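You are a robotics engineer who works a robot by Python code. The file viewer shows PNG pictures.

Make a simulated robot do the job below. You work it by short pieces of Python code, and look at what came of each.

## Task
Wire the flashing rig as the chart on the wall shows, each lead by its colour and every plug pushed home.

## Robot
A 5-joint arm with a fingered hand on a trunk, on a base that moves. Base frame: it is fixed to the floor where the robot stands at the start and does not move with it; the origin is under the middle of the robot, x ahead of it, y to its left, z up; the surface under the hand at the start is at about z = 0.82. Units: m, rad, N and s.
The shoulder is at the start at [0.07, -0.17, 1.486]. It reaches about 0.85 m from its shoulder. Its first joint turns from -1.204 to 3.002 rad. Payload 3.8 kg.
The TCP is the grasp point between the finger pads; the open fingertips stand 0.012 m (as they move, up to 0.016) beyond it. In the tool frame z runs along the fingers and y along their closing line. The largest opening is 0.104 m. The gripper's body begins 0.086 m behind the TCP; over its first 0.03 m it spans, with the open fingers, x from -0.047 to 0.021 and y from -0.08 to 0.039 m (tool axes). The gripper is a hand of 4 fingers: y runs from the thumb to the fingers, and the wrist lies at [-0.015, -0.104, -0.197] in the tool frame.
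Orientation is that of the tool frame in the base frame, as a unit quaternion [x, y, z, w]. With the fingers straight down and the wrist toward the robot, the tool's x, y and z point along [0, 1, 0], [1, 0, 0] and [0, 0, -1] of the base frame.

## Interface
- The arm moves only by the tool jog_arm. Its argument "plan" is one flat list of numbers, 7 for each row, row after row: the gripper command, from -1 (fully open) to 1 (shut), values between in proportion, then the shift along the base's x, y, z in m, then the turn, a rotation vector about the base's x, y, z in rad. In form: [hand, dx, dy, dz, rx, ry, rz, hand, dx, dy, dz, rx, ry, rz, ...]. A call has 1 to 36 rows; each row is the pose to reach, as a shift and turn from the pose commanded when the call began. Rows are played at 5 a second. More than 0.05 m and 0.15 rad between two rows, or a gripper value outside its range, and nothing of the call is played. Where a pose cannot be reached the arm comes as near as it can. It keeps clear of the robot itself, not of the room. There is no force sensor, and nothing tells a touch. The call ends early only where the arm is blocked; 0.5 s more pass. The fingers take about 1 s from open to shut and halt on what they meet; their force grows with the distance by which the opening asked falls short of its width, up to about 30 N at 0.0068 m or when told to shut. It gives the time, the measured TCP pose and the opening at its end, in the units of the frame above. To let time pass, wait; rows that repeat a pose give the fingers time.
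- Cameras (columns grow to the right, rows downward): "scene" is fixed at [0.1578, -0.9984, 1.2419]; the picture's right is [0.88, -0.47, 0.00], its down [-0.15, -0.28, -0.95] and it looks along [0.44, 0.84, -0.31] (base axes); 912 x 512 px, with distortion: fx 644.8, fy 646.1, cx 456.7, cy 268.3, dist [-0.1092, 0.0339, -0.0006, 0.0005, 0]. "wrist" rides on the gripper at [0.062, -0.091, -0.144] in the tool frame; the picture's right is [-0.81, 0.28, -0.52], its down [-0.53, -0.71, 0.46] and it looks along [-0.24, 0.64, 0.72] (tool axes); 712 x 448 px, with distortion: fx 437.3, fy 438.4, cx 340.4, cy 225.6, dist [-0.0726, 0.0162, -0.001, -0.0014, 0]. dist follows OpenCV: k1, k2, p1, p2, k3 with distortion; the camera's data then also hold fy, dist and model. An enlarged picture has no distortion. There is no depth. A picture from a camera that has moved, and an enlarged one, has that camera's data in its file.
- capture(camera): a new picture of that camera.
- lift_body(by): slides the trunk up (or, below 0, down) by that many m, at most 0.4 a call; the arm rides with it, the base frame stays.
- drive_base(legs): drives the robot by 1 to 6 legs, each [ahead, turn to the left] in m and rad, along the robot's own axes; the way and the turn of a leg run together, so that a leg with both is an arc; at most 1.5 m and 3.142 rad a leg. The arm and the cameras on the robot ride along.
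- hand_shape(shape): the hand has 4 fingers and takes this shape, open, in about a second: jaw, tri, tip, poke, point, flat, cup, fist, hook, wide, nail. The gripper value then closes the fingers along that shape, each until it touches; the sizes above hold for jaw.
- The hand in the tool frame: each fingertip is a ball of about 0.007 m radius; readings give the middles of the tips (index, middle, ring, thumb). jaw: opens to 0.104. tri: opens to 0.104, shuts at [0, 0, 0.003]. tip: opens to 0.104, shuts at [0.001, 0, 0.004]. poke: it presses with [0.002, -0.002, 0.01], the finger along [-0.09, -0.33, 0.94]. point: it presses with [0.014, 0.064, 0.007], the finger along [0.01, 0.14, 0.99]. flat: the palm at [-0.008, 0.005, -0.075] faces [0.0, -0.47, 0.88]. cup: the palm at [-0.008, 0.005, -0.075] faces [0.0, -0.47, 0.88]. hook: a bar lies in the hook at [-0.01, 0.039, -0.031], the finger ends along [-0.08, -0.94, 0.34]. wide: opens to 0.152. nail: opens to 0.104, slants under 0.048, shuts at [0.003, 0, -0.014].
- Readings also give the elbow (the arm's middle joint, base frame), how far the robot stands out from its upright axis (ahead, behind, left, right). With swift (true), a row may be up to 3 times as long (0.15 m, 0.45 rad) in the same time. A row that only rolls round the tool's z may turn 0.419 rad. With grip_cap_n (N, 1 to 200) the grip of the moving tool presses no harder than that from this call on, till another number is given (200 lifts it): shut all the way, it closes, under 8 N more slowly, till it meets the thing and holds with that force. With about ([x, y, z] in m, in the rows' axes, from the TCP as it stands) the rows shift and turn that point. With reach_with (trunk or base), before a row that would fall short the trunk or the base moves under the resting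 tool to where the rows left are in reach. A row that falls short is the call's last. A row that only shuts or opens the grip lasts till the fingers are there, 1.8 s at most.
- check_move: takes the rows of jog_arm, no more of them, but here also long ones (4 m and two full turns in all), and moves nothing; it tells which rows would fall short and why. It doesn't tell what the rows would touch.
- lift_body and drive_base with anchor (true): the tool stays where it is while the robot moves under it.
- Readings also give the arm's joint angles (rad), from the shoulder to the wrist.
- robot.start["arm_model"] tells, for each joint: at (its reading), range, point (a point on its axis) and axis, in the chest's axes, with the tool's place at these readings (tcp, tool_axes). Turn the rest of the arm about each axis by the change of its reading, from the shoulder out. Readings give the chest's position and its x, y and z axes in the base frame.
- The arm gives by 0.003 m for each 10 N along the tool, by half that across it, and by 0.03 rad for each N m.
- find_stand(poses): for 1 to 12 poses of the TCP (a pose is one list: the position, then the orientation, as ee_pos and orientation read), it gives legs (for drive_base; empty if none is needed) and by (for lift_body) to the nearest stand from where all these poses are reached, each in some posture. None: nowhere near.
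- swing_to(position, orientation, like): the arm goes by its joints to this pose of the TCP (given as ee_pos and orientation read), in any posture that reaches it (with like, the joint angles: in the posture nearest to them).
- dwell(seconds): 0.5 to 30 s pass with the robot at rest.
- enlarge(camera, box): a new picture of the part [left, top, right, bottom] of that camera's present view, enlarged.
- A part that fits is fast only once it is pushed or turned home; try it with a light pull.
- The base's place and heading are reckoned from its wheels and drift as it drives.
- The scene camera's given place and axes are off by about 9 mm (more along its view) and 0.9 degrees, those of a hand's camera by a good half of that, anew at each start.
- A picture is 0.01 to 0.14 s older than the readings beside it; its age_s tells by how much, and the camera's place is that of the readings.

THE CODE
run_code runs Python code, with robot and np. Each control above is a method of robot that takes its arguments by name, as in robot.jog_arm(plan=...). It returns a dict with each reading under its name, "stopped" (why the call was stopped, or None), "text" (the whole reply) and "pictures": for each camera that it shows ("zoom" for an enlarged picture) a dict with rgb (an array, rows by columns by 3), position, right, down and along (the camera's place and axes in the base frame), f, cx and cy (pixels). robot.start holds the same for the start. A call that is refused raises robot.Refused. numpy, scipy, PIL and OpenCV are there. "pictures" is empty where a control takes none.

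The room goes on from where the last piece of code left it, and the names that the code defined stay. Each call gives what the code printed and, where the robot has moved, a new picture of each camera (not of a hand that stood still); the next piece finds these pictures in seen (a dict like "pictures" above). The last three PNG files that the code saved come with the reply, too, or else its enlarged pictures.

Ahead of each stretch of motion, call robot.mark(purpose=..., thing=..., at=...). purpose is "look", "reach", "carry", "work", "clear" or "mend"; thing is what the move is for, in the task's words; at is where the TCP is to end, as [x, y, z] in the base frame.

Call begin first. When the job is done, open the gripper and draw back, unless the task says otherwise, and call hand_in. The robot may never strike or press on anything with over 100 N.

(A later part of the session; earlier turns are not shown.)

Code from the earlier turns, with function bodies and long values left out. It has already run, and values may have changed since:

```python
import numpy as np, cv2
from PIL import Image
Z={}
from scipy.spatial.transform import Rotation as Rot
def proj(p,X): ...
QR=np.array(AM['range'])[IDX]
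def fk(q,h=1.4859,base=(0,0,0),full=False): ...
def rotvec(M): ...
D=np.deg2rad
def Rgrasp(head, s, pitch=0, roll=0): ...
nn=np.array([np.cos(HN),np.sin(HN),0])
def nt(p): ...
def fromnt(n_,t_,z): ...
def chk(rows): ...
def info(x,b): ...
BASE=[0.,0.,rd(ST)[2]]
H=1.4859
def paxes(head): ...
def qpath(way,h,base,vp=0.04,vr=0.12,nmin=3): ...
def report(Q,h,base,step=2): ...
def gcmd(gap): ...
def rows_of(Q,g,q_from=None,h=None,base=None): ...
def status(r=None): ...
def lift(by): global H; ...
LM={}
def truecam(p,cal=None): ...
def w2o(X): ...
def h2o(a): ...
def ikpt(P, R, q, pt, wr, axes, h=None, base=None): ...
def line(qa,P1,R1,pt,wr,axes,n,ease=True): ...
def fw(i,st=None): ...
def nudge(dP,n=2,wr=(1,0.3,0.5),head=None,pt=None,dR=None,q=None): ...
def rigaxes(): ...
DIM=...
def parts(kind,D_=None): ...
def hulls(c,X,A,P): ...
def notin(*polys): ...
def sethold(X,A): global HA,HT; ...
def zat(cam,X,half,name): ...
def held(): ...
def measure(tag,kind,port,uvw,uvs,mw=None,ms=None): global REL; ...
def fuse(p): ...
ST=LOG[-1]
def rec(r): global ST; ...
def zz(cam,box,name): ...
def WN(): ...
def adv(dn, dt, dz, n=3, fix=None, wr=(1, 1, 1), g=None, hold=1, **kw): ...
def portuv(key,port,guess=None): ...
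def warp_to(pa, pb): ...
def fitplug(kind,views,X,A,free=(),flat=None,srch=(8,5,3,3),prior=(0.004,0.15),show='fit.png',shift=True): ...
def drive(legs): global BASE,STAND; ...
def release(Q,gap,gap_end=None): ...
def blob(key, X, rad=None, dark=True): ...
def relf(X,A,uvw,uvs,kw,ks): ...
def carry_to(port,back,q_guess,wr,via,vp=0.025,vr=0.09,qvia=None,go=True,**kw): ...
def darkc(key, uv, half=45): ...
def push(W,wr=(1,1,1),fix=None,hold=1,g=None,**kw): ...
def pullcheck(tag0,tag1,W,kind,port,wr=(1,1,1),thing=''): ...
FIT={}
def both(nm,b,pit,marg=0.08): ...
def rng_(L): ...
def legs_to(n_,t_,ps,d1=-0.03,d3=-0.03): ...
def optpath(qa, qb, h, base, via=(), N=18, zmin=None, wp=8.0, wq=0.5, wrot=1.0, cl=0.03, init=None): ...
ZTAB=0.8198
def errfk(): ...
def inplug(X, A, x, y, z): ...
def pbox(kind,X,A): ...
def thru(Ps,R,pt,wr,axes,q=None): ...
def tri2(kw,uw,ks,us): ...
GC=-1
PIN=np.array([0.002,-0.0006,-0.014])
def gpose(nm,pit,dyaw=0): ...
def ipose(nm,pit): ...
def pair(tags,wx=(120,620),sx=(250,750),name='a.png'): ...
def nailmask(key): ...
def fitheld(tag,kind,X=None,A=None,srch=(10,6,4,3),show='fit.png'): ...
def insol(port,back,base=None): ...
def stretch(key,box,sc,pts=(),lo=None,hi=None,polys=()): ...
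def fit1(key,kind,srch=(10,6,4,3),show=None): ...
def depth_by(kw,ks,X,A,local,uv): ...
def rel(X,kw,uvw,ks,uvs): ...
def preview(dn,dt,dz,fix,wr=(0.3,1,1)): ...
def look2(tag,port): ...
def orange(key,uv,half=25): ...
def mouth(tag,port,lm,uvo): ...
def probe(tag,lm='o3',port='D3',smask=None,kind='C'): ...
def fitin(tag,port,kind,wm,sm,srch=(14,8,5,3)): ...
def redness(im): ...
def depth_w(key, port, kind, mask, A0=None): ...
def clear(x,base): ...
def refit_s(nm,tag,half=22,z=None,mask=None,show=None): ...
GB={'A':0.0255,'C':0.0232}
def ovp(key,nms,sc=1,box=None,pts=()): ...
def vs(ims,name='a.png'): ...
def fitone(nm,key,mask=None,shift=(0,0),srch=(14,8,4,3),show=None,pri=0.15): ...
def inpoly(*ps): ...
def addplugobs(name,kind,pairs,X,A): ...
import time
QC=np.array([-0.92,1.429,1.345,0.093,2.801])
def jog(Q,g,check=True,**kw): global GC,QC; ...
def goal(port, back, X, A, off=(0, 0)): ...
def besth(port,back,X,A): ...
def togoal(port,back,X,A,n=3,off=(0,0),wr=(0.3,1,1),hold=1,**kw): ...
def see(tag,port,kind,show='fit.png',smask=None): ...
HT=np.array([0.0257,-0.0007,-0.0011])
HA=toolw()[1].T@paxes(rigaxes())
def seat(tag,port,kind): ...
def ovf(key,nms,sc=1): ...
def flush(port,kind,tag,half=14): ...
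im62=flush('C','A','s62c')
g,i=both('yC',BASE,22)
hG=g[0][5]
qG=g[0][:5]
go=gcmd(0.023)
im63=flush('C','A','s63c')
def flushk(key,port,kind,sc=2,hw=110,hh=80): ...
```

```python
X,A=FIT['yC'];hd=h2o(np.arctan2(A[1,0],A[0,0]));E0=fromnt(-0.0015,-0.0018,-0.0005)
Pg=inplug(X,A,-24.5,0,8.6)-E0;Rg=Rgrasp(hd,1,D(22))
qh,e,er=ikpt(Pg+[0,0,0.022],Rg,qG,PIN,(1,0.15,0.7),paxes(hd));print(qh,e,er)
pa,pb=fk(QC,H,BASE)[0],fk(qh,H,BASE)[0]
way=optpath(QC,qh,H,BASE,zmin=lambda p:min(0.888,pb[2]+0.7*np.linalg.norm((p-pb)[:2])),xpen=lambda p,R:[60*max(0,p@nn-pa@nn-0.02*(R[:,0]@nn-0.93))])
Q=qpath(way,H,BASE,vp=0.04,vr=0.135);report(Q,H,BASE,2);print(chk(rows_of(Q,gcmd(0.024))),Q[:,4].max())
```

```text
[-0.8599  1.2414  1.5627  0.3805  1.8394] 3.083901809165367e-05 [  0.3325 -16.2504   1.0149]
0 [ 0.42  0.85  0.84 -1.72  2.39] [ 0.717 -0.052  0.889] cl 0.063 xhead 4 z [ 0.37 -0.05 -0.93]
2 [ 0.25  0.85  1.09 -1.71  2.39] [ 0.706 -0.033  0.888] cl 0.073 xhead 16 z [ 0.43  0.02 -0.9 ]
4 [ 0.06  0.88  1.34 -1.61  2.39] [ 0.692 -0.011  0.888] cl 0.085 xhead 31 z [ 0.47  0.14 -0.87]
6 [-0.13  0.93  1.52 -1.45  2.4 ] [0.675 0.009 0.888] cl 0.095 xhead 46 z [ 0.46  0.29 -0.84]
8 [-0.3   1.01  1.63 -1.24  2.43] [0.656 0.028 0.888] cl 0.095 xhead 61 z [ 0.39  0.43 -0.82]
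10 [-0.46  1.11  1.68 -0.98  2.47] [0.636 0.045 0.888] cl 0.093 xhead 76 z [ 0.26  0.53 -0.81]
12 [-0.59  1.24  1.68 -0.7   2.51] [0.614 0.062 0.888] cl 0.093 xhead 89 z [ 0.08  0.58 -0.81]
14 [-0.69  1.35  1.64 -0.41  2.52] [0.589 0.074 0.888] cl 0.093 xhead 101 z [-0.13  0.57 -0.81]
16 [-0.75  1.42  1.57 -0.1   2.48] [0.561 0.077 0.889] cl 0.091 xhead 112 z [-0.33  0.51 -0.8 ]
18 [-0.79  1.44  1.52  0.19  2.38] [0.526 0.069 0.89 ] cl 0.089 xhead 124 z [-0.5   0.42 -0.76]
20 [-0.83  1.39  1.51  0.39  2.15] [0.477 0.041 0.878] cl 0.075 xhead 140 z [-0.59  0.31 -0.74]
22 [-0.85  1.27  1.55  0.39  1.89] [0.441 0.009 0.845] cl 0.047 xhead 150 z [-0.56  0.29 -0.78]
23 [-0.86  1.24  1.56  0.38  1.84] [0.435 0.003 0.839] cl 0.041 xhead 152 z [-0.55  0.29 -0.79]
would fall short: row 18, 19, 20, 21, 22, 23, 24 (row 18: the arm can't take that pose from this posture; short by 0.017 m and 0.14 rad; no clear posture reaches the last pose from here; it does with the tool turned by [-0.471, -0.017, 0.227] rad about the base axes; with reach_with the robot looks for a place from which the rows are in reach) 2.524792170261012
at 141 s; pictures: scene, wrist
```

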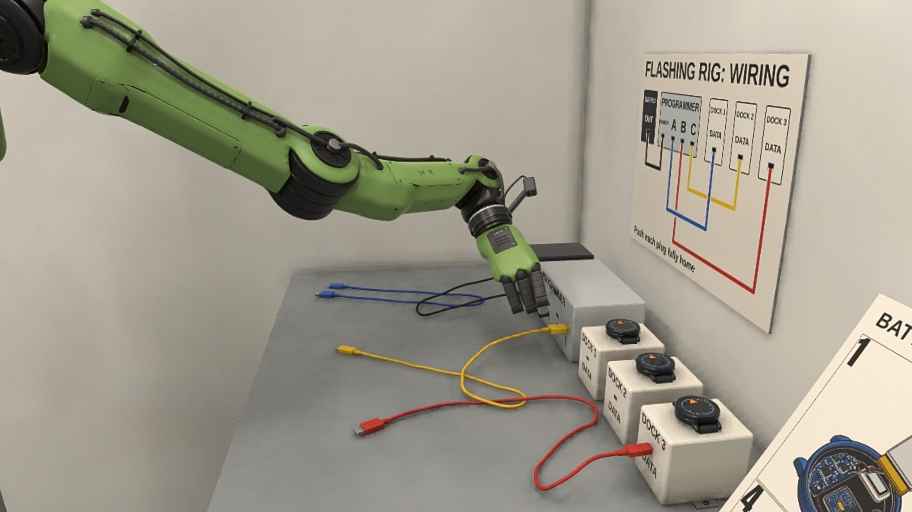

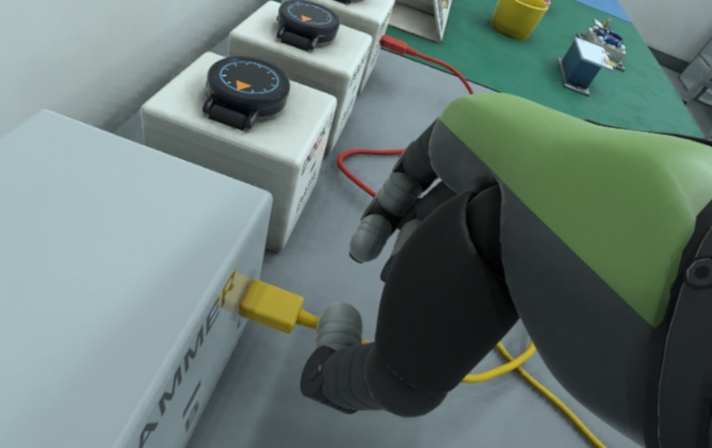

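```python
def normal6(q,h=None,base=None,L=0.15):
    h=H if h is None else h;base=BASE if base is None else base
    pp,RR,pts,axs=fk(q,h,base,True);J=np.r_[np.cross(axs,pp-pts).T,L*axs.T];u=np.linalg.svd(J)[0][:,-1];return u
rows=np.array(rows_of(Q,GC))
def okrows(rr): return 'every row' in chk([list(r) for r in rr])
t0=time.time()
prevu=None
for k in (0,5,10,14,16,17):
    u=normal6(Q[k]);u=u*np.sign(u[2]);res=''
    for d in np.arange(-8,8.1,1):
        rr=rows[:k+1].copy();rr[k,1:4]+=u[:3]*d/1000;rr[k,4:]=(Rot.from_rotvec(u[3:]*d/1000/0.15)*Rot.from_rotvec(rr[k,4:])).as_rotvec()
        res+='O' if okrows(rr) else '.'
    print(k,np.round(u,2),res,time.time()-t0)
```

```text
0 [-0.37 -0.2   0.13  0.82 -0.23  0.3 ] ......OOOOOOO.... 3.9536781311035156
5 [-0.09 -0.26  0.21  0.74  0.52  0.24] ......OOOOO...... 9.395113229751587
10 [ 0.11 -0.02  0.2  -0.01  0.97 -0.02] ......OOOOOO..... 14.475549459457397
14 [-0.37 -0.45  0.39  0.46 -0.54  0.12] ......OOOO....... 19.553202867507935
16 [-0.45 -0.47  0.6   0.17 -0.39 -0.18] ....OOOOO........ 24.99367117881775
17 [-0.45 -0.42  0.61  0.03 -0.4  -0.31] ...OOOOO......... 30.33557438850403
at 141 s; pictures: scene, wrist
```

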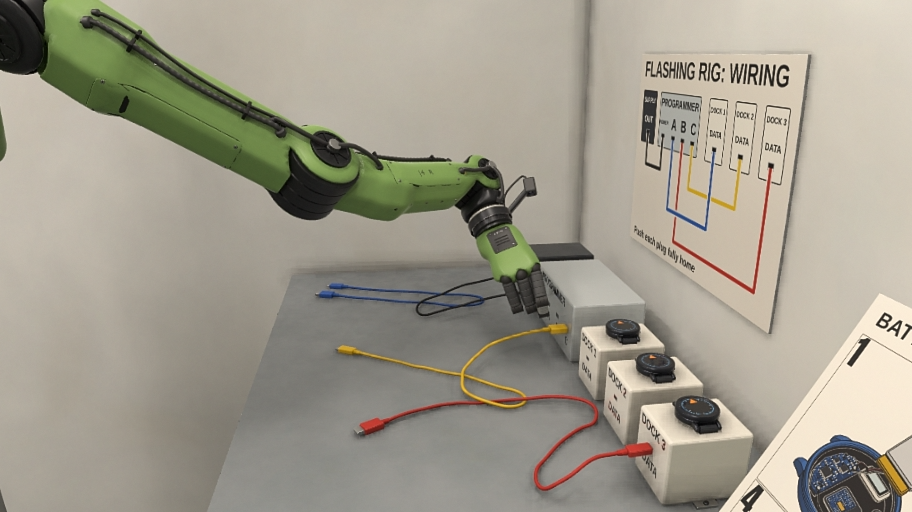

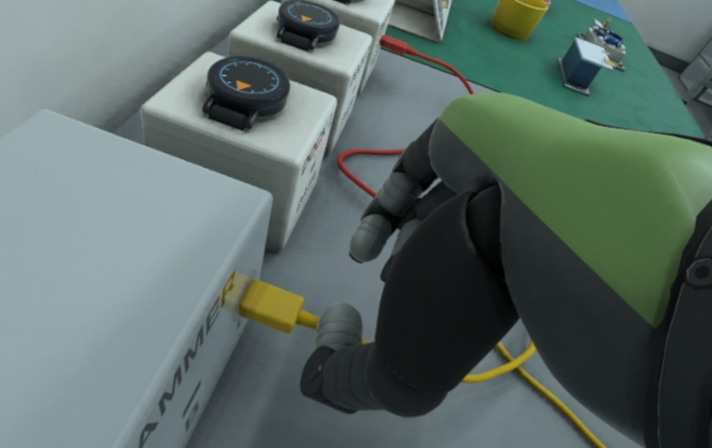

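```python
LL=0.15
def offrow(r,u,d):
    r=r.copy();r[1:4]+=u[:3]*d/1000;v=(Rot.from_rotvec(u[3:]*d/1000/LL)*Rot.from_rotvec(r[4:])).as_rotvec();a=np.linalg.norm(v)
    if a>1e-6:
        v2=v*(a-2*np.pi)/a
        if np.linalg.norm(v2-r[4:])<np.linalg.norm(v-r[4:]): v=v2
    r[4:]=v;return r
def normals(Q):
    U=[]
    for q in Q:
        u=normal6(q);U.append(u*np.sign(u[2] if not U else u@U[-1]))
    return np.array(U)
def centre_rows(Q,g,step=3,verbose=True):
    rows=np.array(rows_of(Q,g));U=normals(Q);ks=sorted(set(list(range(0,len(Q),step))+[len(Q)-1]));K=[-1];Dd=[0.];Wd=[]
    def build(k,d):
        ds=np.interp(np.arange(k+1),K+[k],Dd+[c0]);ds[k]=d
        return [offrow(rows[j],U[j],ds[j]) for j in range(k+1)]
    for k in ks:
        c0=Dd[-1]
        for tr in (0,-1.5,1.5,-3,3):
            c0=Dd[-1]+tr
            if okrows(build(k,c0)): break
        else: raise RuntimeError('no window at %d'%k)
        ed=[]
        for s in (-1,1):
            a,b=0,8.
            for it in range(4):
                m=(a+b)/2
                if okrows(build(k,c0+s*m)): a=m
                else: b=m
            ed.append(c0+s*(a+b)/2)
        K.append(k);Dd.append((ed[0]+ed[1])/2);Wd.append(ed[1]-ed[0])
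    if verbose: print('centres',dict(zip(K[1:],Dd[1:])),'widths',Wd)
    return rows,U,K[1:],np.array(Dd[1:])
rows,U,K,Dd=centre_rows(Q,GC,2)
M=[];pa,Ra=fk(QC,H,BASE)
for k in K:
    p,R_=fk(Q[k],H,BASE);dR=R_@Ra.T;u=U[k]
    M.append(np.r_[u[:3],LL*u[3:]@dR,-(u[:3]@np.cross([0,0,1],p-pa)+LL*u[3:]@(np.eye(3)-dR)@[0,0,1])])
M=np.array(M);sg=np.r_[[0.002]*3,[0.008]*3,0.003]
xs=np.linalg.lstsq(np.r_[M/0.0003,np.diag(1/sg)],np.r_[-Dd/1000/0.0003,np.zeros(7)],rcond=None)[0]
print('dp',1000*nt(xs[:3]),'dth',np.rad2deg(nt(xs[3:6])),'dpsi',np.rad2deg(xs[6]),'resid',np.round(1000*M@xs+Dd,2))
```

```text
centres {0: 1.25, 2: 0.25, 4: 0.0, 6: 0.25, 8: 0.75, 10: 0.5, 12: 0.5, 14: 0.5, 16: 1.75, 18: 3.25, 20: 2.75, 22: 2.25, 23: 2.75} widths [7.0, 4.5, 5.0, 5.0, 5.5, 7.0, 5.5, 4.5, 5.0, 4.5, 4.5, 4.5, 4.5]
dp [-0.6694 -2.5054 -0.6037] dth [-0.5619  0.4479 -0.6047] dpsi -0.09987048126711497 resid [ 0.5  -0.33 -0.5  -0.21  0.36  0.24  0.23 -0.42 -0.26  0.66  0.06 -0.35  0.17]
at 141 s; pictures: scene, wrist
```

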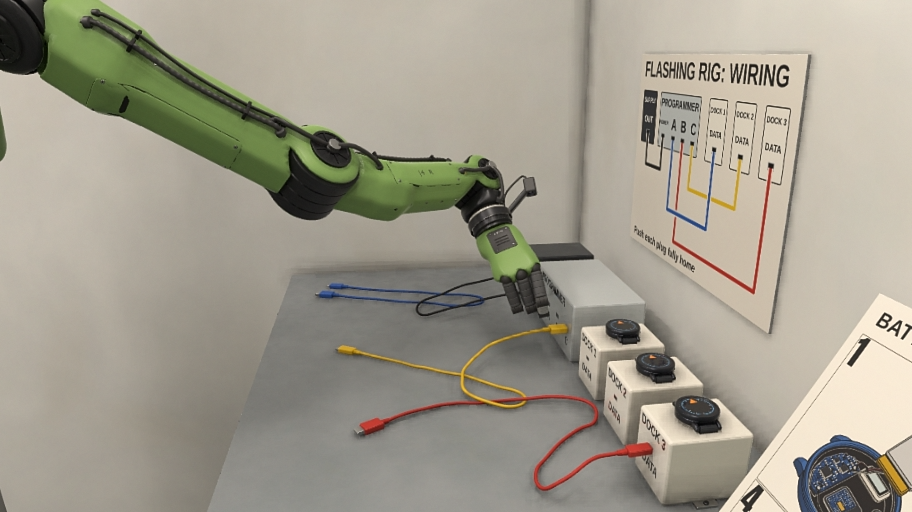

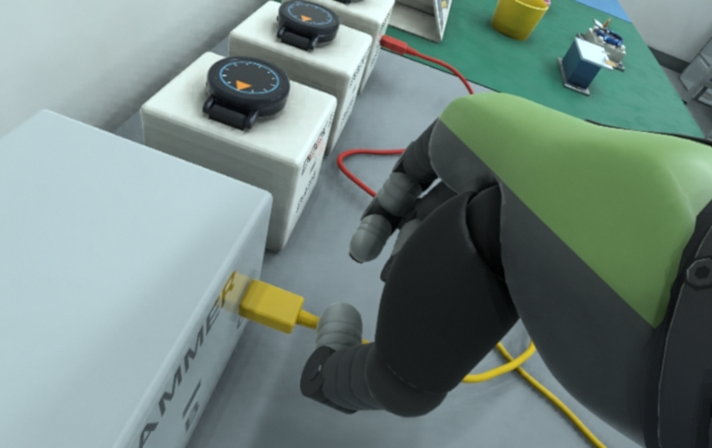

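```python
QR[4]=[-2.92,2.92]
MIS=np.r_[xs[:6]]
def rows_of(Q,g,q_from=None,h=None,base=None):
    h=H if h is None else h;base=BASE if base is None else base
    pa,Ra=fk(QC if q_from is None else q_from,h,base);pa=pa+MIS[:3];Ra=Rot.from_rotvec(MIS[3:]).as_matrix()@Ra
    g=np.broadcast_to(g,len(Q));rows=[];prev=np.zeros(3)
    for q,gg in zip(Q,g):
        p,R=fk(q,h,base);v=rotvec(R@Ra.T);a=np.linalg.norm(v)
        if a>1e-6:
            v2=v*(a-2*np.pi)/a
            if np.linalg.norm(v2-prev)<np.linalg.norm(v-prev): v=v2
        prev=v;rows.append(np.r_[gg,p-pa,v])
    return rows
def jog(Q,g,check=True,**kw):
    global QC,GC,MIS
    rows=rows_of(Q,g)
    if check:
        c=chk(rows)
        if 'every row' not in c: print('CHECK',c);raise RuntimeError('not in reach')
    r=rec(robot.jog_arm(plan=[float(v) for row in rows for v in row],**kw))
    QC=np.array(Q[-1]);GC=float(rows[-1][0]);MIS=np.zeros(6);status(r)
    if r['stopped'] or 'out of reach' in r['text']: print(r['text']);raise RuntimeError('stopped')
    return r
def fixmis(Q,step=3):
    global MIS
    rows,U,K,Dd=centre_rows(Q,GC,step);M=[];pa,Ra=fk(QC,H,BASE)
    for k in K:
        p,R_=fk(Q[k],H,BASE);dR=R_@Ra.T;u=U[k];M.append(np.r_[u[:3],LL*u[3:]@dR])
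    M=np.array(M);sg=np.r_[[0.0015]*3,[0.005]*3]
    x=np.linalg.lstsq(np.r_[M/0.0004,np.diag(1/sg)],np.r_[-Dd/1000/0.0004,np.zeros(6)],rcond=None)[0];MIS=MIS+x
    print('MIS',1000*nt(MIS[:3]),np.rad2deg(nt(MIS[3:])),'resid',np.round(1000*M@x+Dd,2))
Pg=inplug(X,A,-24.5,0,8.6)
qh,e,er=ikpt(Pg+[0,0,0.022],Rg,qG,PIN,(1,0.15,0.7),paxes(hd));print(qh,e,er)
pa,pb=fk(QC,H,BASE)[0],fk(qh,H,BASE)[0]
way=optpath(QC,qh,H,BASE,via=[(0.55,pa*0.45+pb*0.55+fromnt(0.02,0.04,0.02),6.)],zmin=lambda p:min(0.888,pb[2]+0.7*np.linalg.norm((p-pb)[:2])),xpen=lambda p,R:[60*max(0,p@nn-pa@nn-0.02*(R[:,0]@nn-0.93))])
Q=qpath(way,H,BASE,vp=0.04,vr=0.135);report(Q,H,BASE,3);centre_rows(Q,GC,4)
robot.mark(purpose='reach',thing='yellow lead, narrow plug',at=[float(v) for v in Pg-Rg@PIN])
jog(Q,gcmd(0.0236))
Z['W64']=WN();zat('wrist',X-0.018*A[:,0],62,'w64');zat('scene',X-0.02*A[:,0],24,'s64')
vs([ovp('w64',['yC']),ovp('s64',['yC'])],'b.png')
vs([flush('OUT','k','s64o',10),flush('POWER','k','s64p',10)],'a.png')
```

```text
[-0.8605  1.2346  1.5583  0.393   1.8384] 3.121293763269355e-05 [  0.334  -16.8135   1.0478]
0 [ 0.42  0.85  0.84 -1.72  2.39] [ 0.717 -0.052  0.89 ] cl 0.063 xhead 4 z [ 0.37 -0.05 -0.93]
3 [ 0.14  0.87  1.23 -1.67  2.38] [ 0.699 -0.027  0.888] cl 0.080 xhead 24 z [ 0.46  0.06 -0.89]
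6 [-0.16  0.94  1.54 -1.46  2.4 ] [ 0.673 -0.     0.888] cl 0.098 xhead 48 z [ 0.47  0.26 -0.84]
9 [-0.43  1.09  1.7  -1.14  2.47] [0.643 0.025 0.888] cl 0.096 xhead 70 z [ 0.34  0.45 -0.83]
12 [-0.67  1.31  1.72 -0.74  2.55] [0.609 0.05  0.888] cl 0.097 xhead 91 z [ 0.08  0.53 -0.84]
15 [-0.79  1.47  1.64 -0.29  2.56] [0.572 0.072 0.888] cl 0.096 xhead 107 z [-0.23  0.49 -0.84]
18 [-0.82  1.49  1.53  0.17  2.4 ] [0.523 0.068 0.89 ] cl 0.091 xhead 125 z [-0.5   0.37 -0.78]
21 [-0.85  1.32  1.54  0.4   2.  ] [0.453 0.02  0.858] cl 0.057 xhead 146 z [-0.58  0.29 -0.76]
23 [-0.86  1.23  1.56  0.39  1.84] [0.433 0.001 0.838] cl 0.040 xhead 152 z [-0.55  0.29 -0.78]
centres {0: -0.75, 4: -0.5, 8: 0.5, 12: 0.5, 16: 0.25, 20: 0.25, 23: 0.25} widths [5.0, 5.0, 5.5, 4.5, 5.0, 4.5, 4.5]
t 146.4 stop None gap 0.0236 ee(nt) [0.4321 0.0008 0.8405] ee-fk mm [-1.4 -0.4  2.3] rot deg [-0.13  0.16  0.1 ] dq [-0.003  0.002  0.004 -0.     0.003] dh 0.0018 tips [0.0024, 0.0192, -0.0126] [0.0026, -0.0187, -0.0151]
at 146 s; pictures: scene, wrist, b.png, a.png
```

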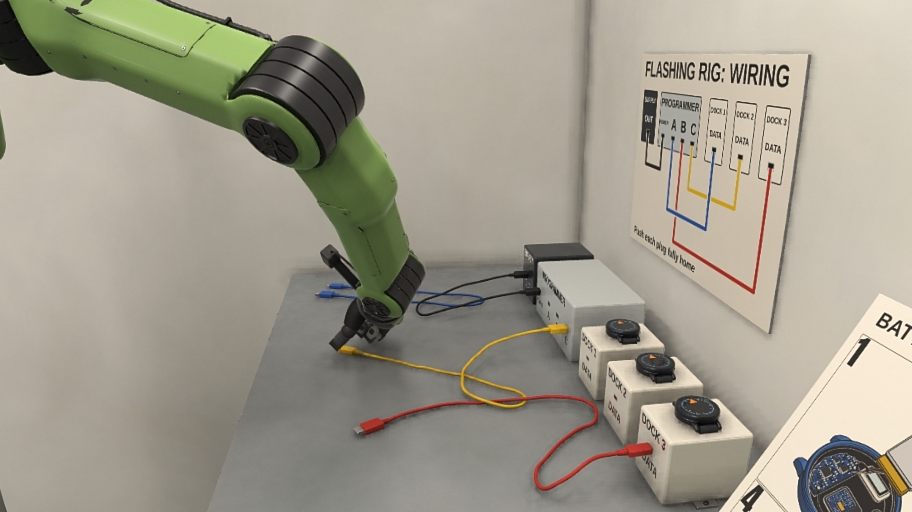

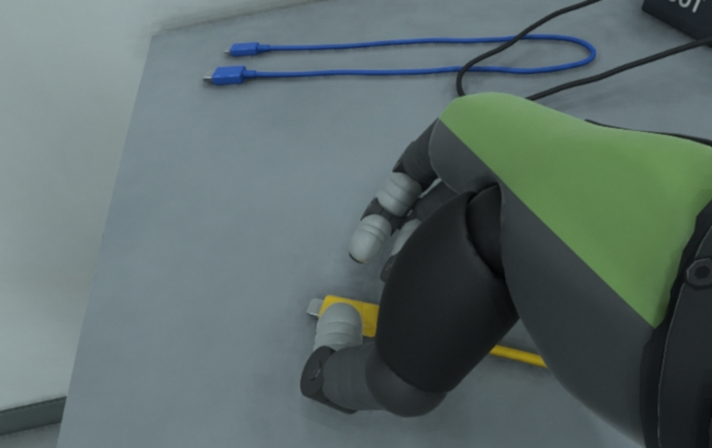

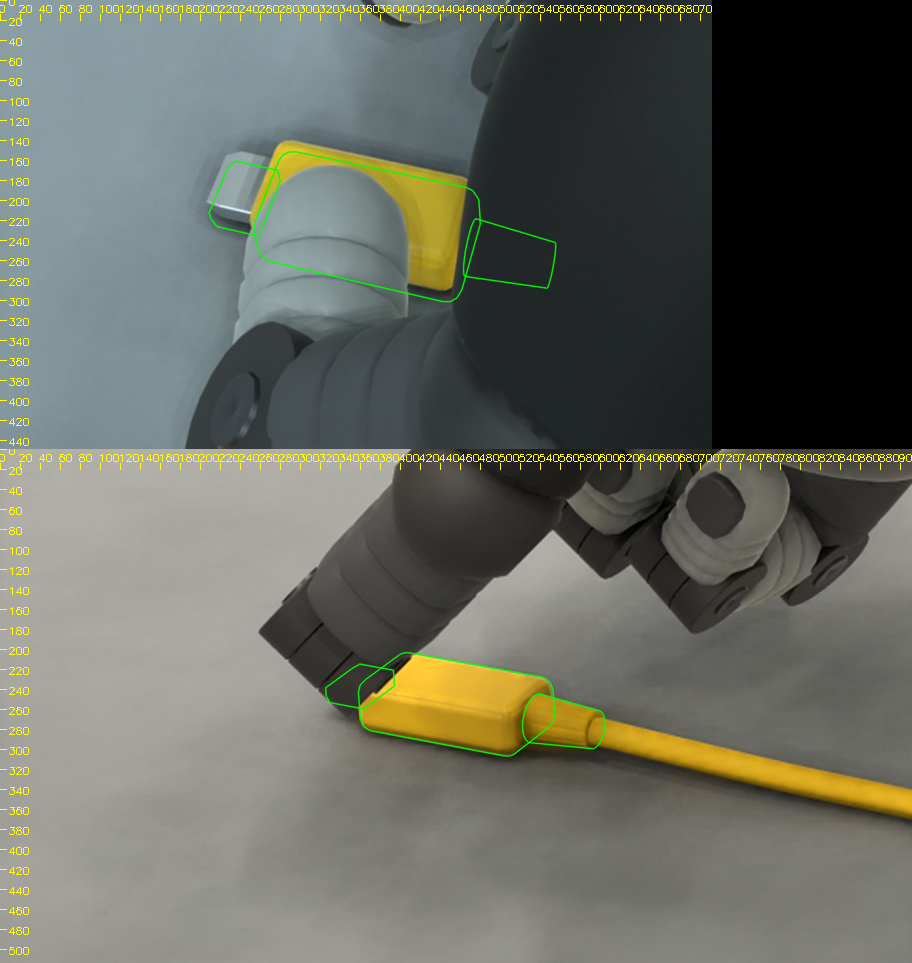

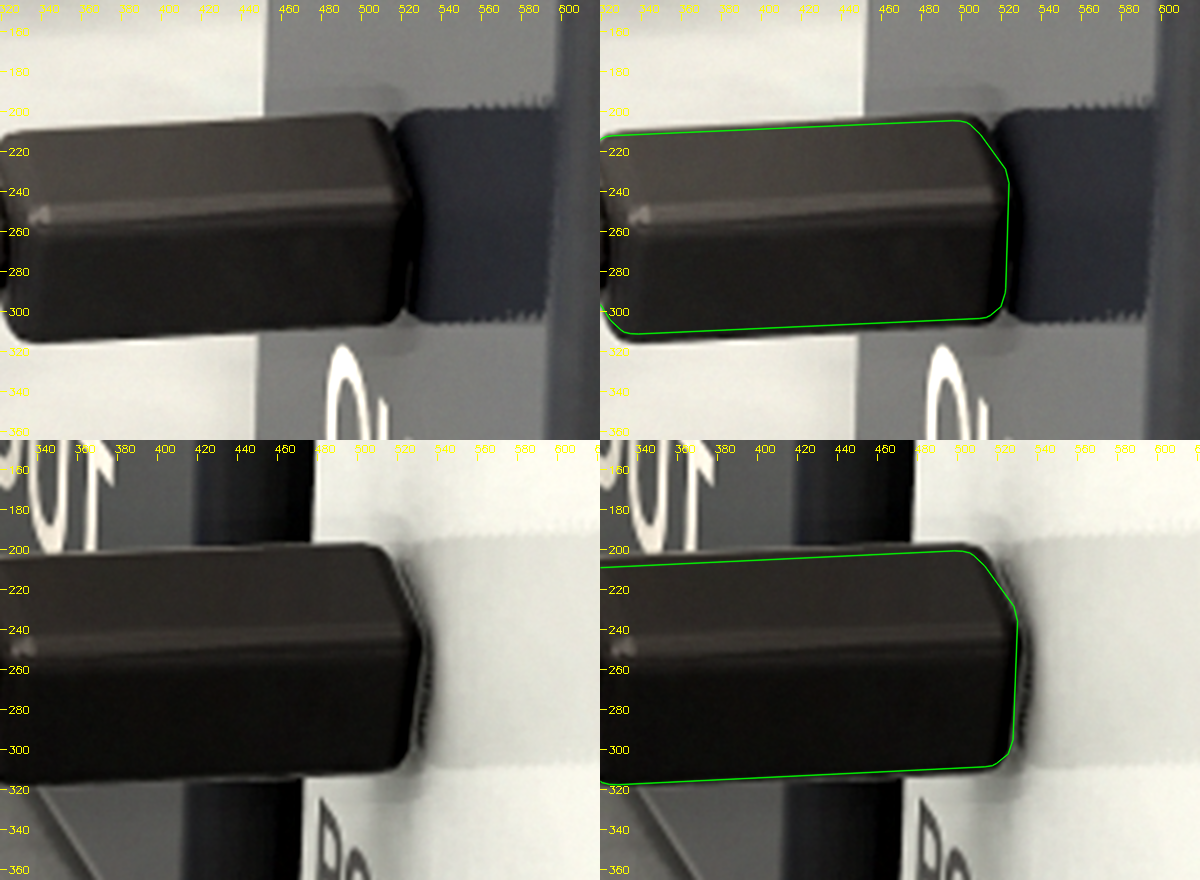

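```python
Xr,Ar_,_=fitplug('C',{'w64':lambda p,m=nailmask('w64'):m(p) and p[0]<455,'s64':notin([300,150,410,255])},X+np.array([0,0,0.001]),A,srch=(14,8,4,3),prior=(0.002,0.02),show='fit.png')
print(1000*A.T@(Xr-X), np.round(1000*nt(errfk()),1))
```

```text
fit C n 144 med|r| 0.28 tip [0.4195 0.0162 0.8232] head 150.28 pitch -0.02 roll 5.22 ray miss mm 0.17
[ 1.2243 -1.888  -0.5531] [-1.   0.2  1.4]
at 146 s; pictures: fit.png
```

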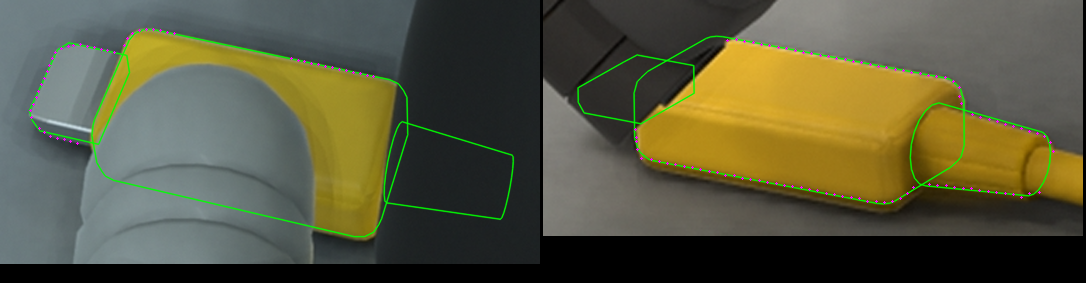

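```python
X,A,_=fitone('yC','w64',mask=lambda p,m=nailmask('w64'):m(p) and p[0]<455,shift=(-3,-10),pri=0.01);print(1000*A.T@(X-FIT['yC'][0]))
E0=fromnt(-0.001,0.0,0.001)
Pg=inplug(X,A,-25,0,8.0)-E0
Q=line(QC,Pg,Rg,PIN,(1,0.15,0.7),paxes(hd),5)
jog(Q,gcmd(0.0236))
Z['W65']=WN();zat('wrist',X-0.018*A[:,0],62,'w65');zat('scene',X-0.02*A[:,0],24,'s65');FIT['yC']=(X,A)
vs([ovf('w65',['yC']),ovp('s65',['yC'])],'b.png')
print('tips in plug frame',[np.round(1000*A.T@(fw(i)-X),1) for i in (0,3)])
X2,A2,_=fitone('yC','w65',mask=nailmask('w65'));print('tips in plug frame',[np.round(1000*A2.T@(fw(i)-X2),1) for i in (0,3)])
```

```text
fit C n 50 med|r| 0.20 tip [0.4197 0.0157 0.8238] head 150.33 pitch -0.00 roll -0.00 ray miss mm 0.00
[ 0.8718 -1.5484  0.0034]
end err mm 0.04 rot [-0.69  2.72 -0.57] q [-0.88  1.24  1.76 -0.08  1.65]
t 147.8 stop None gap 0.0237 ee(nt) [0.438  0.002  0.8142] ee-fk mm [-0.9  1.3  1.2] rot deg [ 0.05  0.3  -0.22] dq [-0.001  0.    -0.001  0.002  0.006] dh 0.0011 tips [0.0024, 0.0192, -0.0126] [0.0026, -0.0187, -0.0151]
tips in plug frame [array([-24. , -20.4,   4. ]), array([-24.2,  17.5,   5.9])]
fit C n 131 med|r| 0.34 tip [0.4189 0.0166 0.8238] head 149.96 pitch -0.02 roll -0.01 ray miss mm 0.00
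tips in plug frame [array([-25. , -20.2,   4. ]), array([-25.4,  17.7,   5.9])]
at 148 s; pictures: scene, wrist, b.png
```

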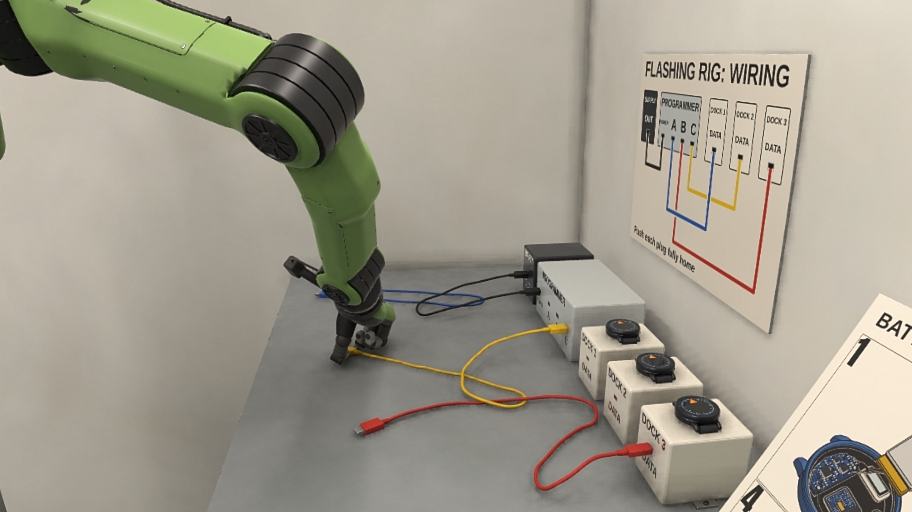

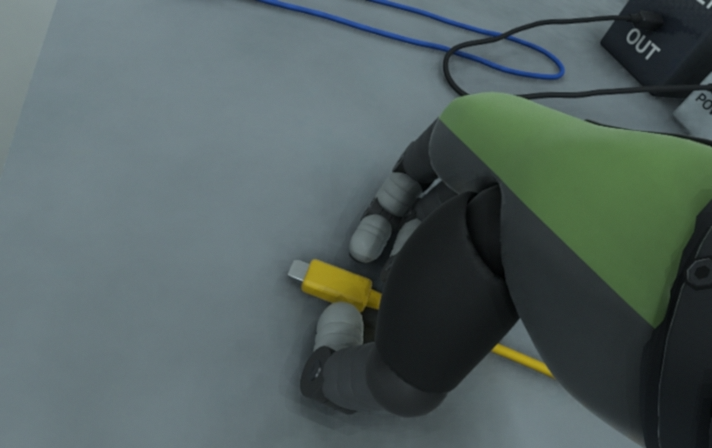

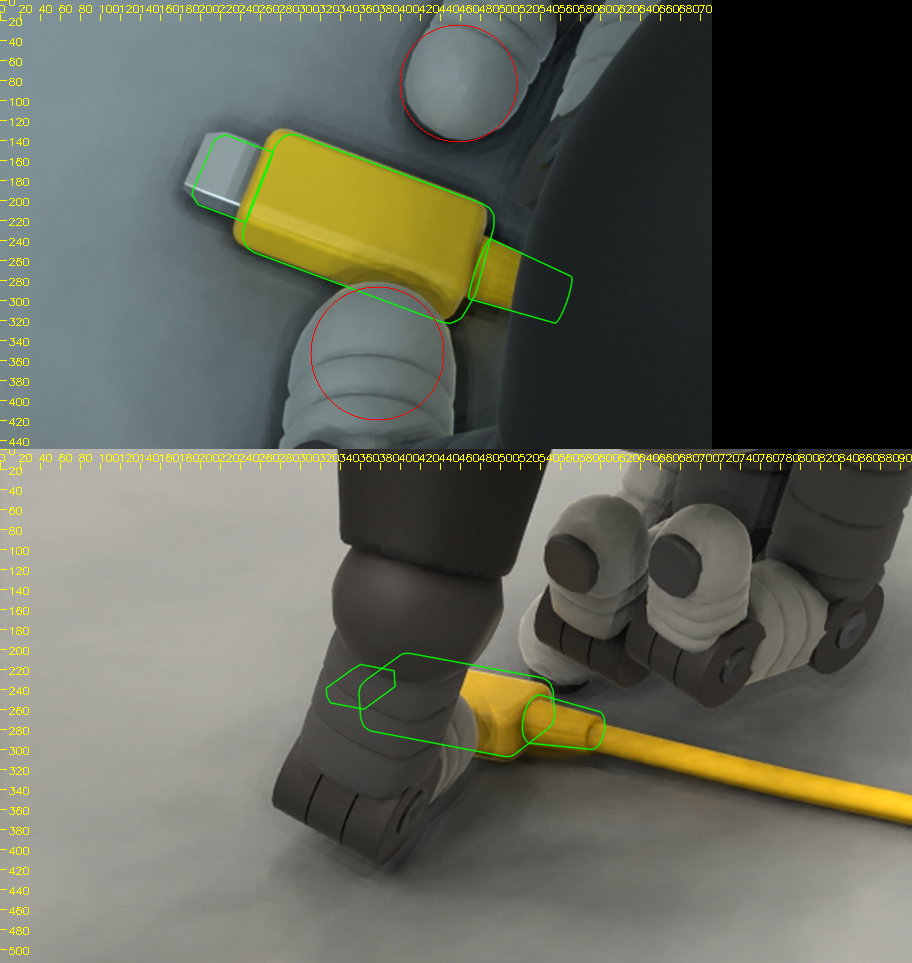

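```python
X,A=X2,A2;Ap=paxes(hd)
Q1=nudge(Ap@np.array([0.0002,0.0008,-0.0009]),1,(1,0.15,0.7),hd)
Q2=nudge(np.array([0,0,0.011]),2,(1,0.15,0.7),hd,q=Q1[-1])
jog(np.r_[Q1,Q1],[gcmd(0.0236),1],grip_cap_n=5)
Z['W66']=WN();zat('wrist',X-0.018*A[:,0],62,'w66')
Xg,Ag,_=fitplug('C',{'w66':nailmask('w66')},X,A,flat=ZTAB+0.004,srch=(12,8,4,3),prior=(0.002,0.1),show='fit.png');sethold(Xg,Ag)
print('tips in plug frame',[np.round(1000*Ag.T@(fw(i)-Xg),1) for i in (0,3)])
if 0.006<ST['finger_gap']<0.014:
    robot.mark(purpose='carry',thing='yellow lead, narrow plug',at=[float(v) for v in w2o(LM['D2'])-0.03*nn])
    jog(Q2,1,grip_cap_n=5)
    X,A=held();FIT['hC']=held()
    Z['W67']=WN();zat('wrist',X-0.018*A[:,0],62,'w67');zat('scene',X-0.022*A[:,0],24,'s67')
    vs([ovp('w67',['hC']),ovp('s67',['hC'])],'b.png')
```

```text
end err mm 0.00 rot [-0.08  0.27 -0.06] q [-0.88  1.24  1.76 -0.09  1.64]
end err mm 0.03 rot [  0.43 -11.89   0.86] q [-0.87  1.23  1.64  0.2   1.76]
t 149.1 stop None gap 0.0099 ee(nt) [0.4373 0.0003 0.812 ] ee-fk mm [-1.1  0.3 -0.1] rot deg [ 0.11  0.58 -0.16] dq [-0.002  0.    -0.003  0.009  0.01 ] dh 0.0010 tips [0.0038, 0.0103, -0.0142] [0.0024, -0.0138, -0.0162]
fit C n 92 med|r| 0.24 tip [0.4195 0.0149 0.8238] head 150.60 pitch 0.00 roll -0.00 ray miss mm 0.00
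HT [ 0.0246 -0.0014 -0.0032] axis [ 0.9418 -0.0142  0.3358]
tips in plug frame [array([-23.4, -11.3,   3.5]), array([-25.1,  12.8,   4.7])]
t 150.2 stop None gap 0.0086 ee(nt) [ 0.4329 -0.0013  0.8244] ee-fk mm [-3.  -2.6  0.5] rot deg [0.04 0.43 0.27] dq [-0.002 -0.006 -0.     0.008 -0.003] dh 0.0010 tips [0.0038, 0.0103, -0.0132] [0.0024, -0.0138, -0.0162]
at 150 s; pictures: scene, wrist, fit.png, b.png
```

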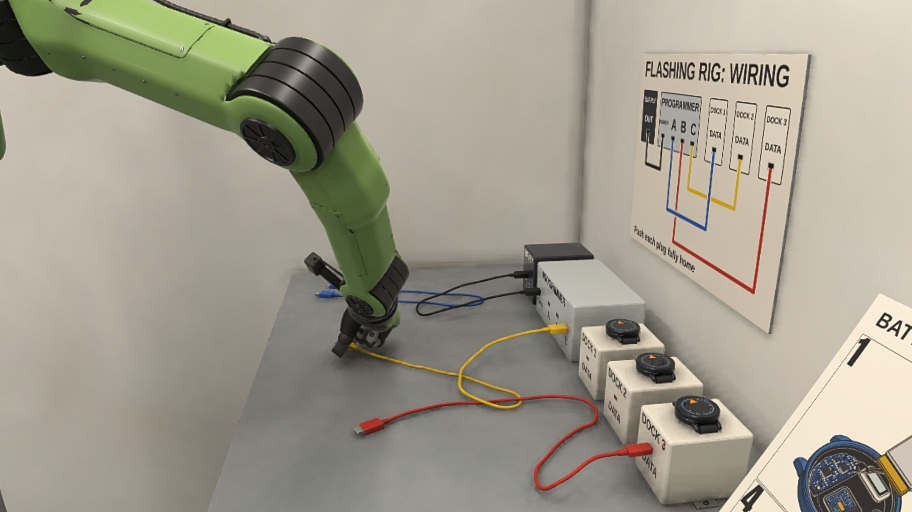

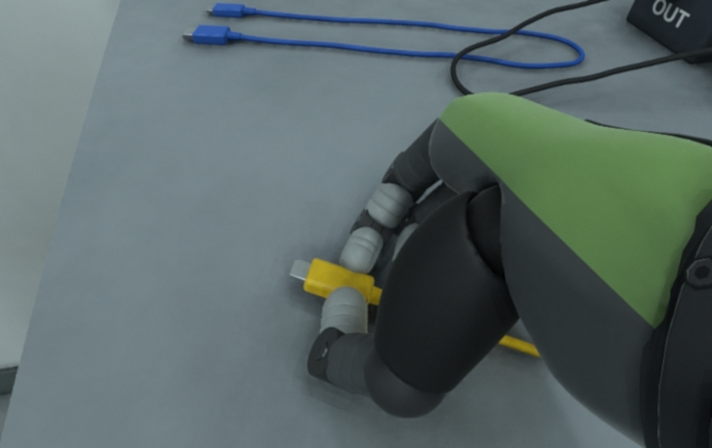

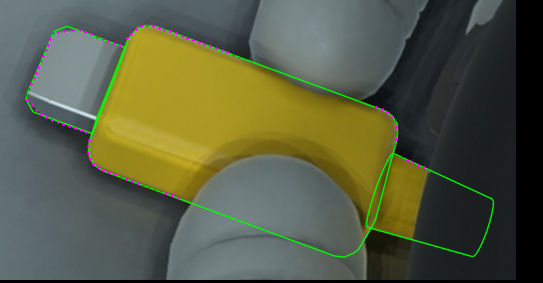

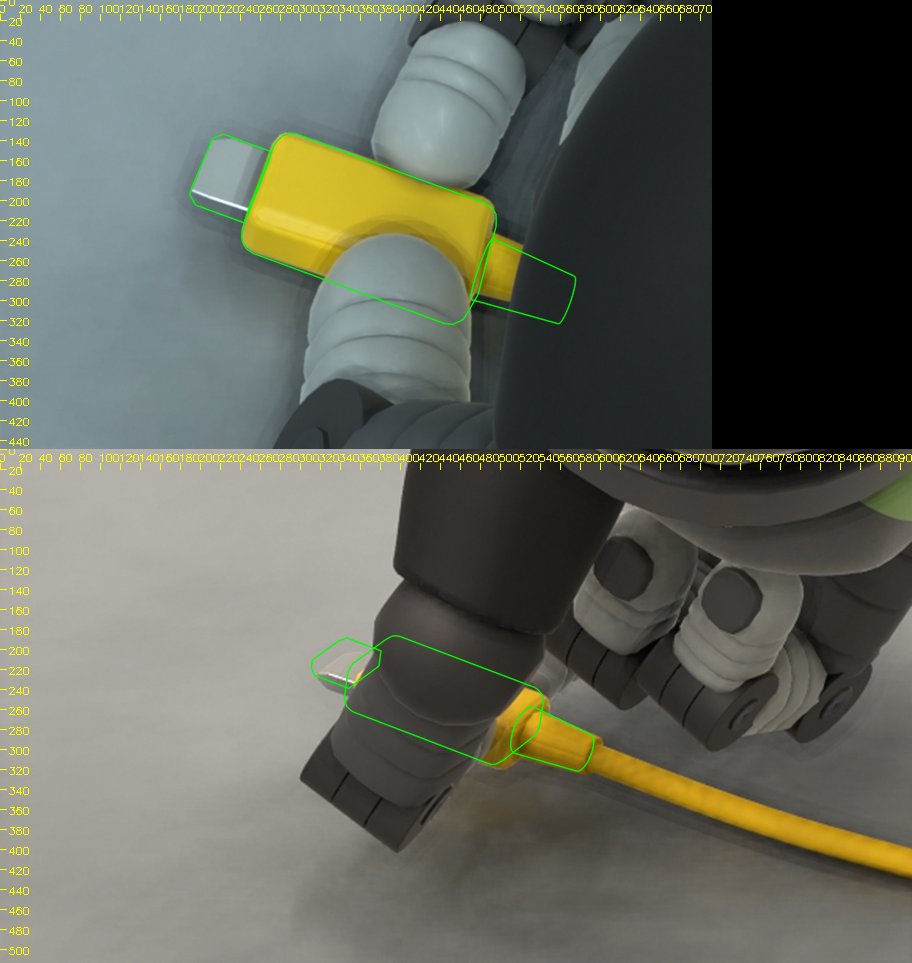

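```python
for psi in (33,34,35,36,37):
    b=(BASE[0],BASE[1],D(psi));print(psi,[info(x,b) for x in insol('D2',-0.002,b)])
print(H)
```

```text
33 ['q=[ 0.42  0.81  0.98 -1.65  2.2 ] h=1.26 sv=0.097 dn=-1.2 dt=-1.0 dz=0.5 cl=0.03']
34 ['q=[ 0.41  0.8   0.91 -1.58  2.22] h=1.28 sv=0.092 dn=-1.2 dt=-1.0 dz=0.6 cl=0.03']
35 ['q=[ 0.4   0.8   0.85 -1.52  2.24] h=1.30 sv=0.086 dn=-1.3 dt=-0.9 dz=0.7 cl=0.03']
36 ['q=[ 0.4   0.8   0.78 -1.47  2.26] h=1.31 sv=0.081 dn=-1.3 dt=-0.9 dz=0.8 cl=0.03']
37 ['q=[ 0.4   0.79  0.71 -1.41  2.27] h=1.33 sv=0.076 dn=-1.4 dt=-0.9 dz=0.9 cl=0.03']
1.2998292840239345
at 150 s; pictures: none, as the robot has not moved
```

```python
b35=(BASE[0],BASE[1],D(35.2));x=insol('D2',-0.002,b35)[0]
hn=h2o(rigaxes());Ao=paxes(hn);Rins=Ao@HA.T
qu,e,er=ikpt(w2o(LM['D2'])+Ao@[-0.032,0,0.04],Rins,x[:5],HT,(0.3,1,1),Ao,base=b35);print(qu,e,er)
for psi in (54,48,42,35.2):
    b=(BASE[0],BASE[1],D(psi));p,R_=fk(qu,H,b);print(psi,np.round(nt(p+R_@HT),3),np.round(nt(p+R_@PIN),3),round(clear(np.r_[qu,H],b),3))
pa,pb=fk(QC,H,BASE)[0],fk(qu,H,BASE)[0]
way=optpath(QC,qu,H,BASE,via=[(0.5,(pa+pb)/2+fromnt(0.01,0.02,0.025),10.)],zmin=lambda p:min(0.885,pa[2]+0.9*np.linalg.norm((p-pa)[:2])),xpen=lambda p,R:[60*max(0,p@nn-pb@nn-0.002)])
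Q=qpath(way,H,BASE,vp=0.025,vr=0.10);report(Q,H,BASE,3)
fixmis(Q,4);print(chk(rows_of(Q,1)))
```

```text
[ 0.2554  0.8392  1.1614 -1.7912  2.2813] 1.2086915969232289e-05 [-6.5482 -0.0634 -0.1547]
54 [ 0.706 -0.009  0.905] [ 0.682 -0.017  0.908] 0.09
48 [ 0.721 -0.088  0.905] [ 0.697 -0.094  0.908] 0.079
42 [ 0.728 -0.169  0.905] [ 0.703 -0.172  0.908] 0.074
35.2 [ 0.725 -0.261  0.905] [ 0.7   -0.261  0.908] 0.077
0 [-0.87  1.26  1.63  0.21  1.8 ] [0.439 0.006 0.83 ] cl 0.039 xhead 150 z [-0.46  0.25 -0.85]
3 [-0.87  1.47  1.62  0.23  2.11] [0.465 0.049 0.873] cl 0.078 xhead 143 z [-0.52  0.23 -0.82]
6 [-0.86  1.56  1.68 -0.06  2.35] [0.506 0.079 0.886] cl 0.096 xhead 129 z [-0.4   0.31 -0.86]
9 [-0.84  1.53  1.78 -0.44  2.44] [0.535 0.074 0.885] cl 0.101 xhead 116 z [-0.19  0.37 -0.91]
12 [-0.79  1.42  1.86 -0.78  2.46] [0.561 0.049 0.885] cl 0.103 xhead 103 z [ 0.02  0.4  -0.92]
15 [-0.65  1.24  1.87 -1.07  2.4 ] [0.587 0.022 0.885] cl 0.102 xhead 89 z [ 0.2   0.38 -0.9 ]
18 [-0.45  1.07  1.8  -1.32  2.33] [0.613 0.007 0.885] cl 0.101 xhead 73 z [ 0.33  0.32 -0.89]
21 [-0.22  0.95  1.66 -1.53  2.29] [ 0.639 -0.003  0.886] cl 0.103 xhead 56 z [ 0.41  0.21 -0.89]
24 [ 0.01  0.88  1.45 -1.7   2.27] [ 0.664 -0.011  0.889] cl 0.107 xhead 38 z [ 0.41  0.09 -0.91]
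27 [ 0.23  0.84  1.2  -1.78  2.28] [ 0.684 -0.019  0.893] cl 0.092 xhead 22 z [ 0.37  0.   -0.93]
28 [ 0.26  0.84  1.16 -1.79  2.28] [ 0.686 -0.02   0.894] cl 0.090 xhead 20 z [ 0.36 -0.01 -0.93]
centres {0: 0.75, 4: 0.25, 8: 1.0, 12: -0.5, 16: 0.25, 20: 0.5, 24: 0.75, 28: 2.25} widths [4.0, 4.5, 5.0, 4.5, 6.0, 5.0, 5.0, 8.5]
MIS [-1.7018 -1.2626 -1.6179] [-0.287   0.177   0.2155] resid [-0.13 -0.31  0.77 -0.38  0.07 -0.09 -0.27  0.89]
every row is in reach
at 150 s; pictures: scene, wrist
```

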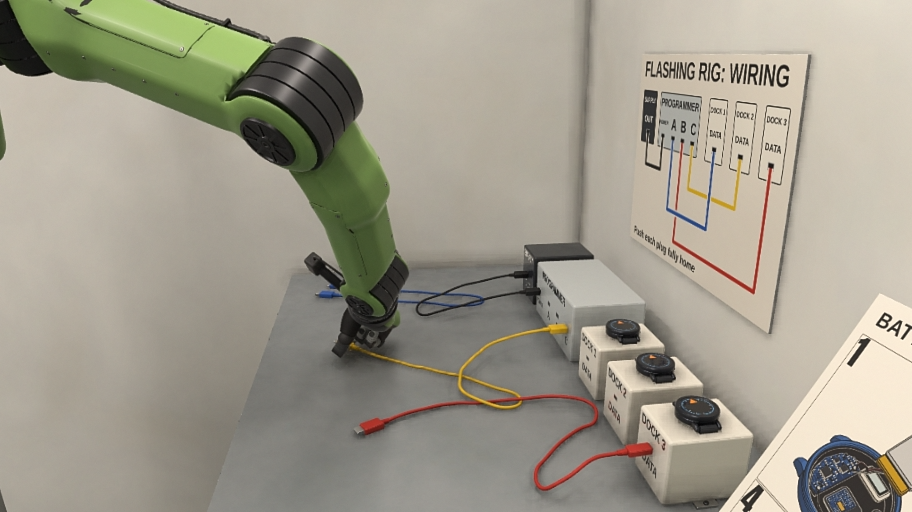

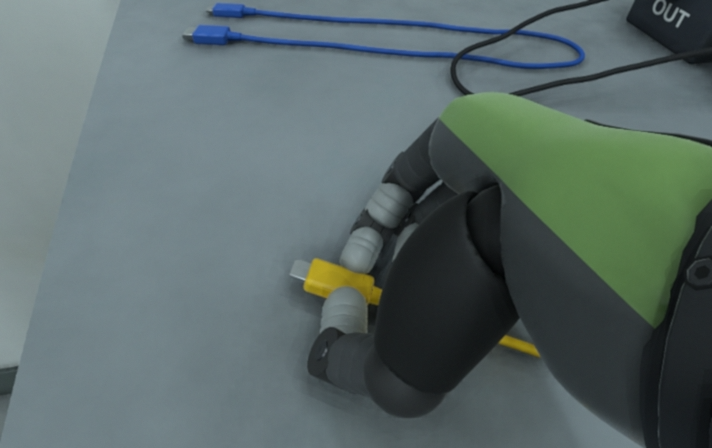

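```python
robot.mark(purpose='carry',thing='yellow lead, narrow plug',at=[float(v) for v in w2o(LM['D2'])-0.04*nn])
jog(Q,1,grip_cap_n=12)
Z['W68']=WN();a=robot.capture(camera='scene')['pictures']['scene'];Image.fromarray(a['rgb']).save('s_mid.png')
if ST['finger_gap']>0.004:
    drive([[0,D(35.2)-BASE[2]]])
    Z['W69']=WN();X,A=held();FIT['hC']=held()
    zat('wrist',X-0.015*A[:,0],66,'w69');zat('scene',X-0.015*A[:,0],28,'s69')
    vs([ovp('w69',['hC'],pts=[LM['D2']]),ovp('s69',['hC'])],'b.png')
```

```text
t 156.4 stop None gap 0.008 ee(nt) [ 0.6867 -0.0196  0.8967] ee-fk mm [0.7 0.6 2.6] rot deg [ 0.11 -0.24  0.01] dq [-0.004  0.002  0.01  -0.003  0.005] dh 0.0019 tips [0.0025, 0.01, -0.0132] [0.0016, -0.0142, -0.0152]
base [-0.0463 -0.1928] 35.47173868653112 [0.485, 0.272, 0.309, 0.689]
t 158.2 stop None gap 0.0079 ee(nt) [ 0.7035 -0.2585  0.8951] ee-fk mm [-0.1  0.6  1. ] rot deg [ 0.1  -0.34  0.08] dq [-0.002  0.002  0.007  0.     0.004] dh 0.0019 tips [0.0025, 0.01, -0.0132] [0.0016, -0.0142, -0.0152]
at 158 s; pictures: scene, wrist, s_mid.png, b.png
```

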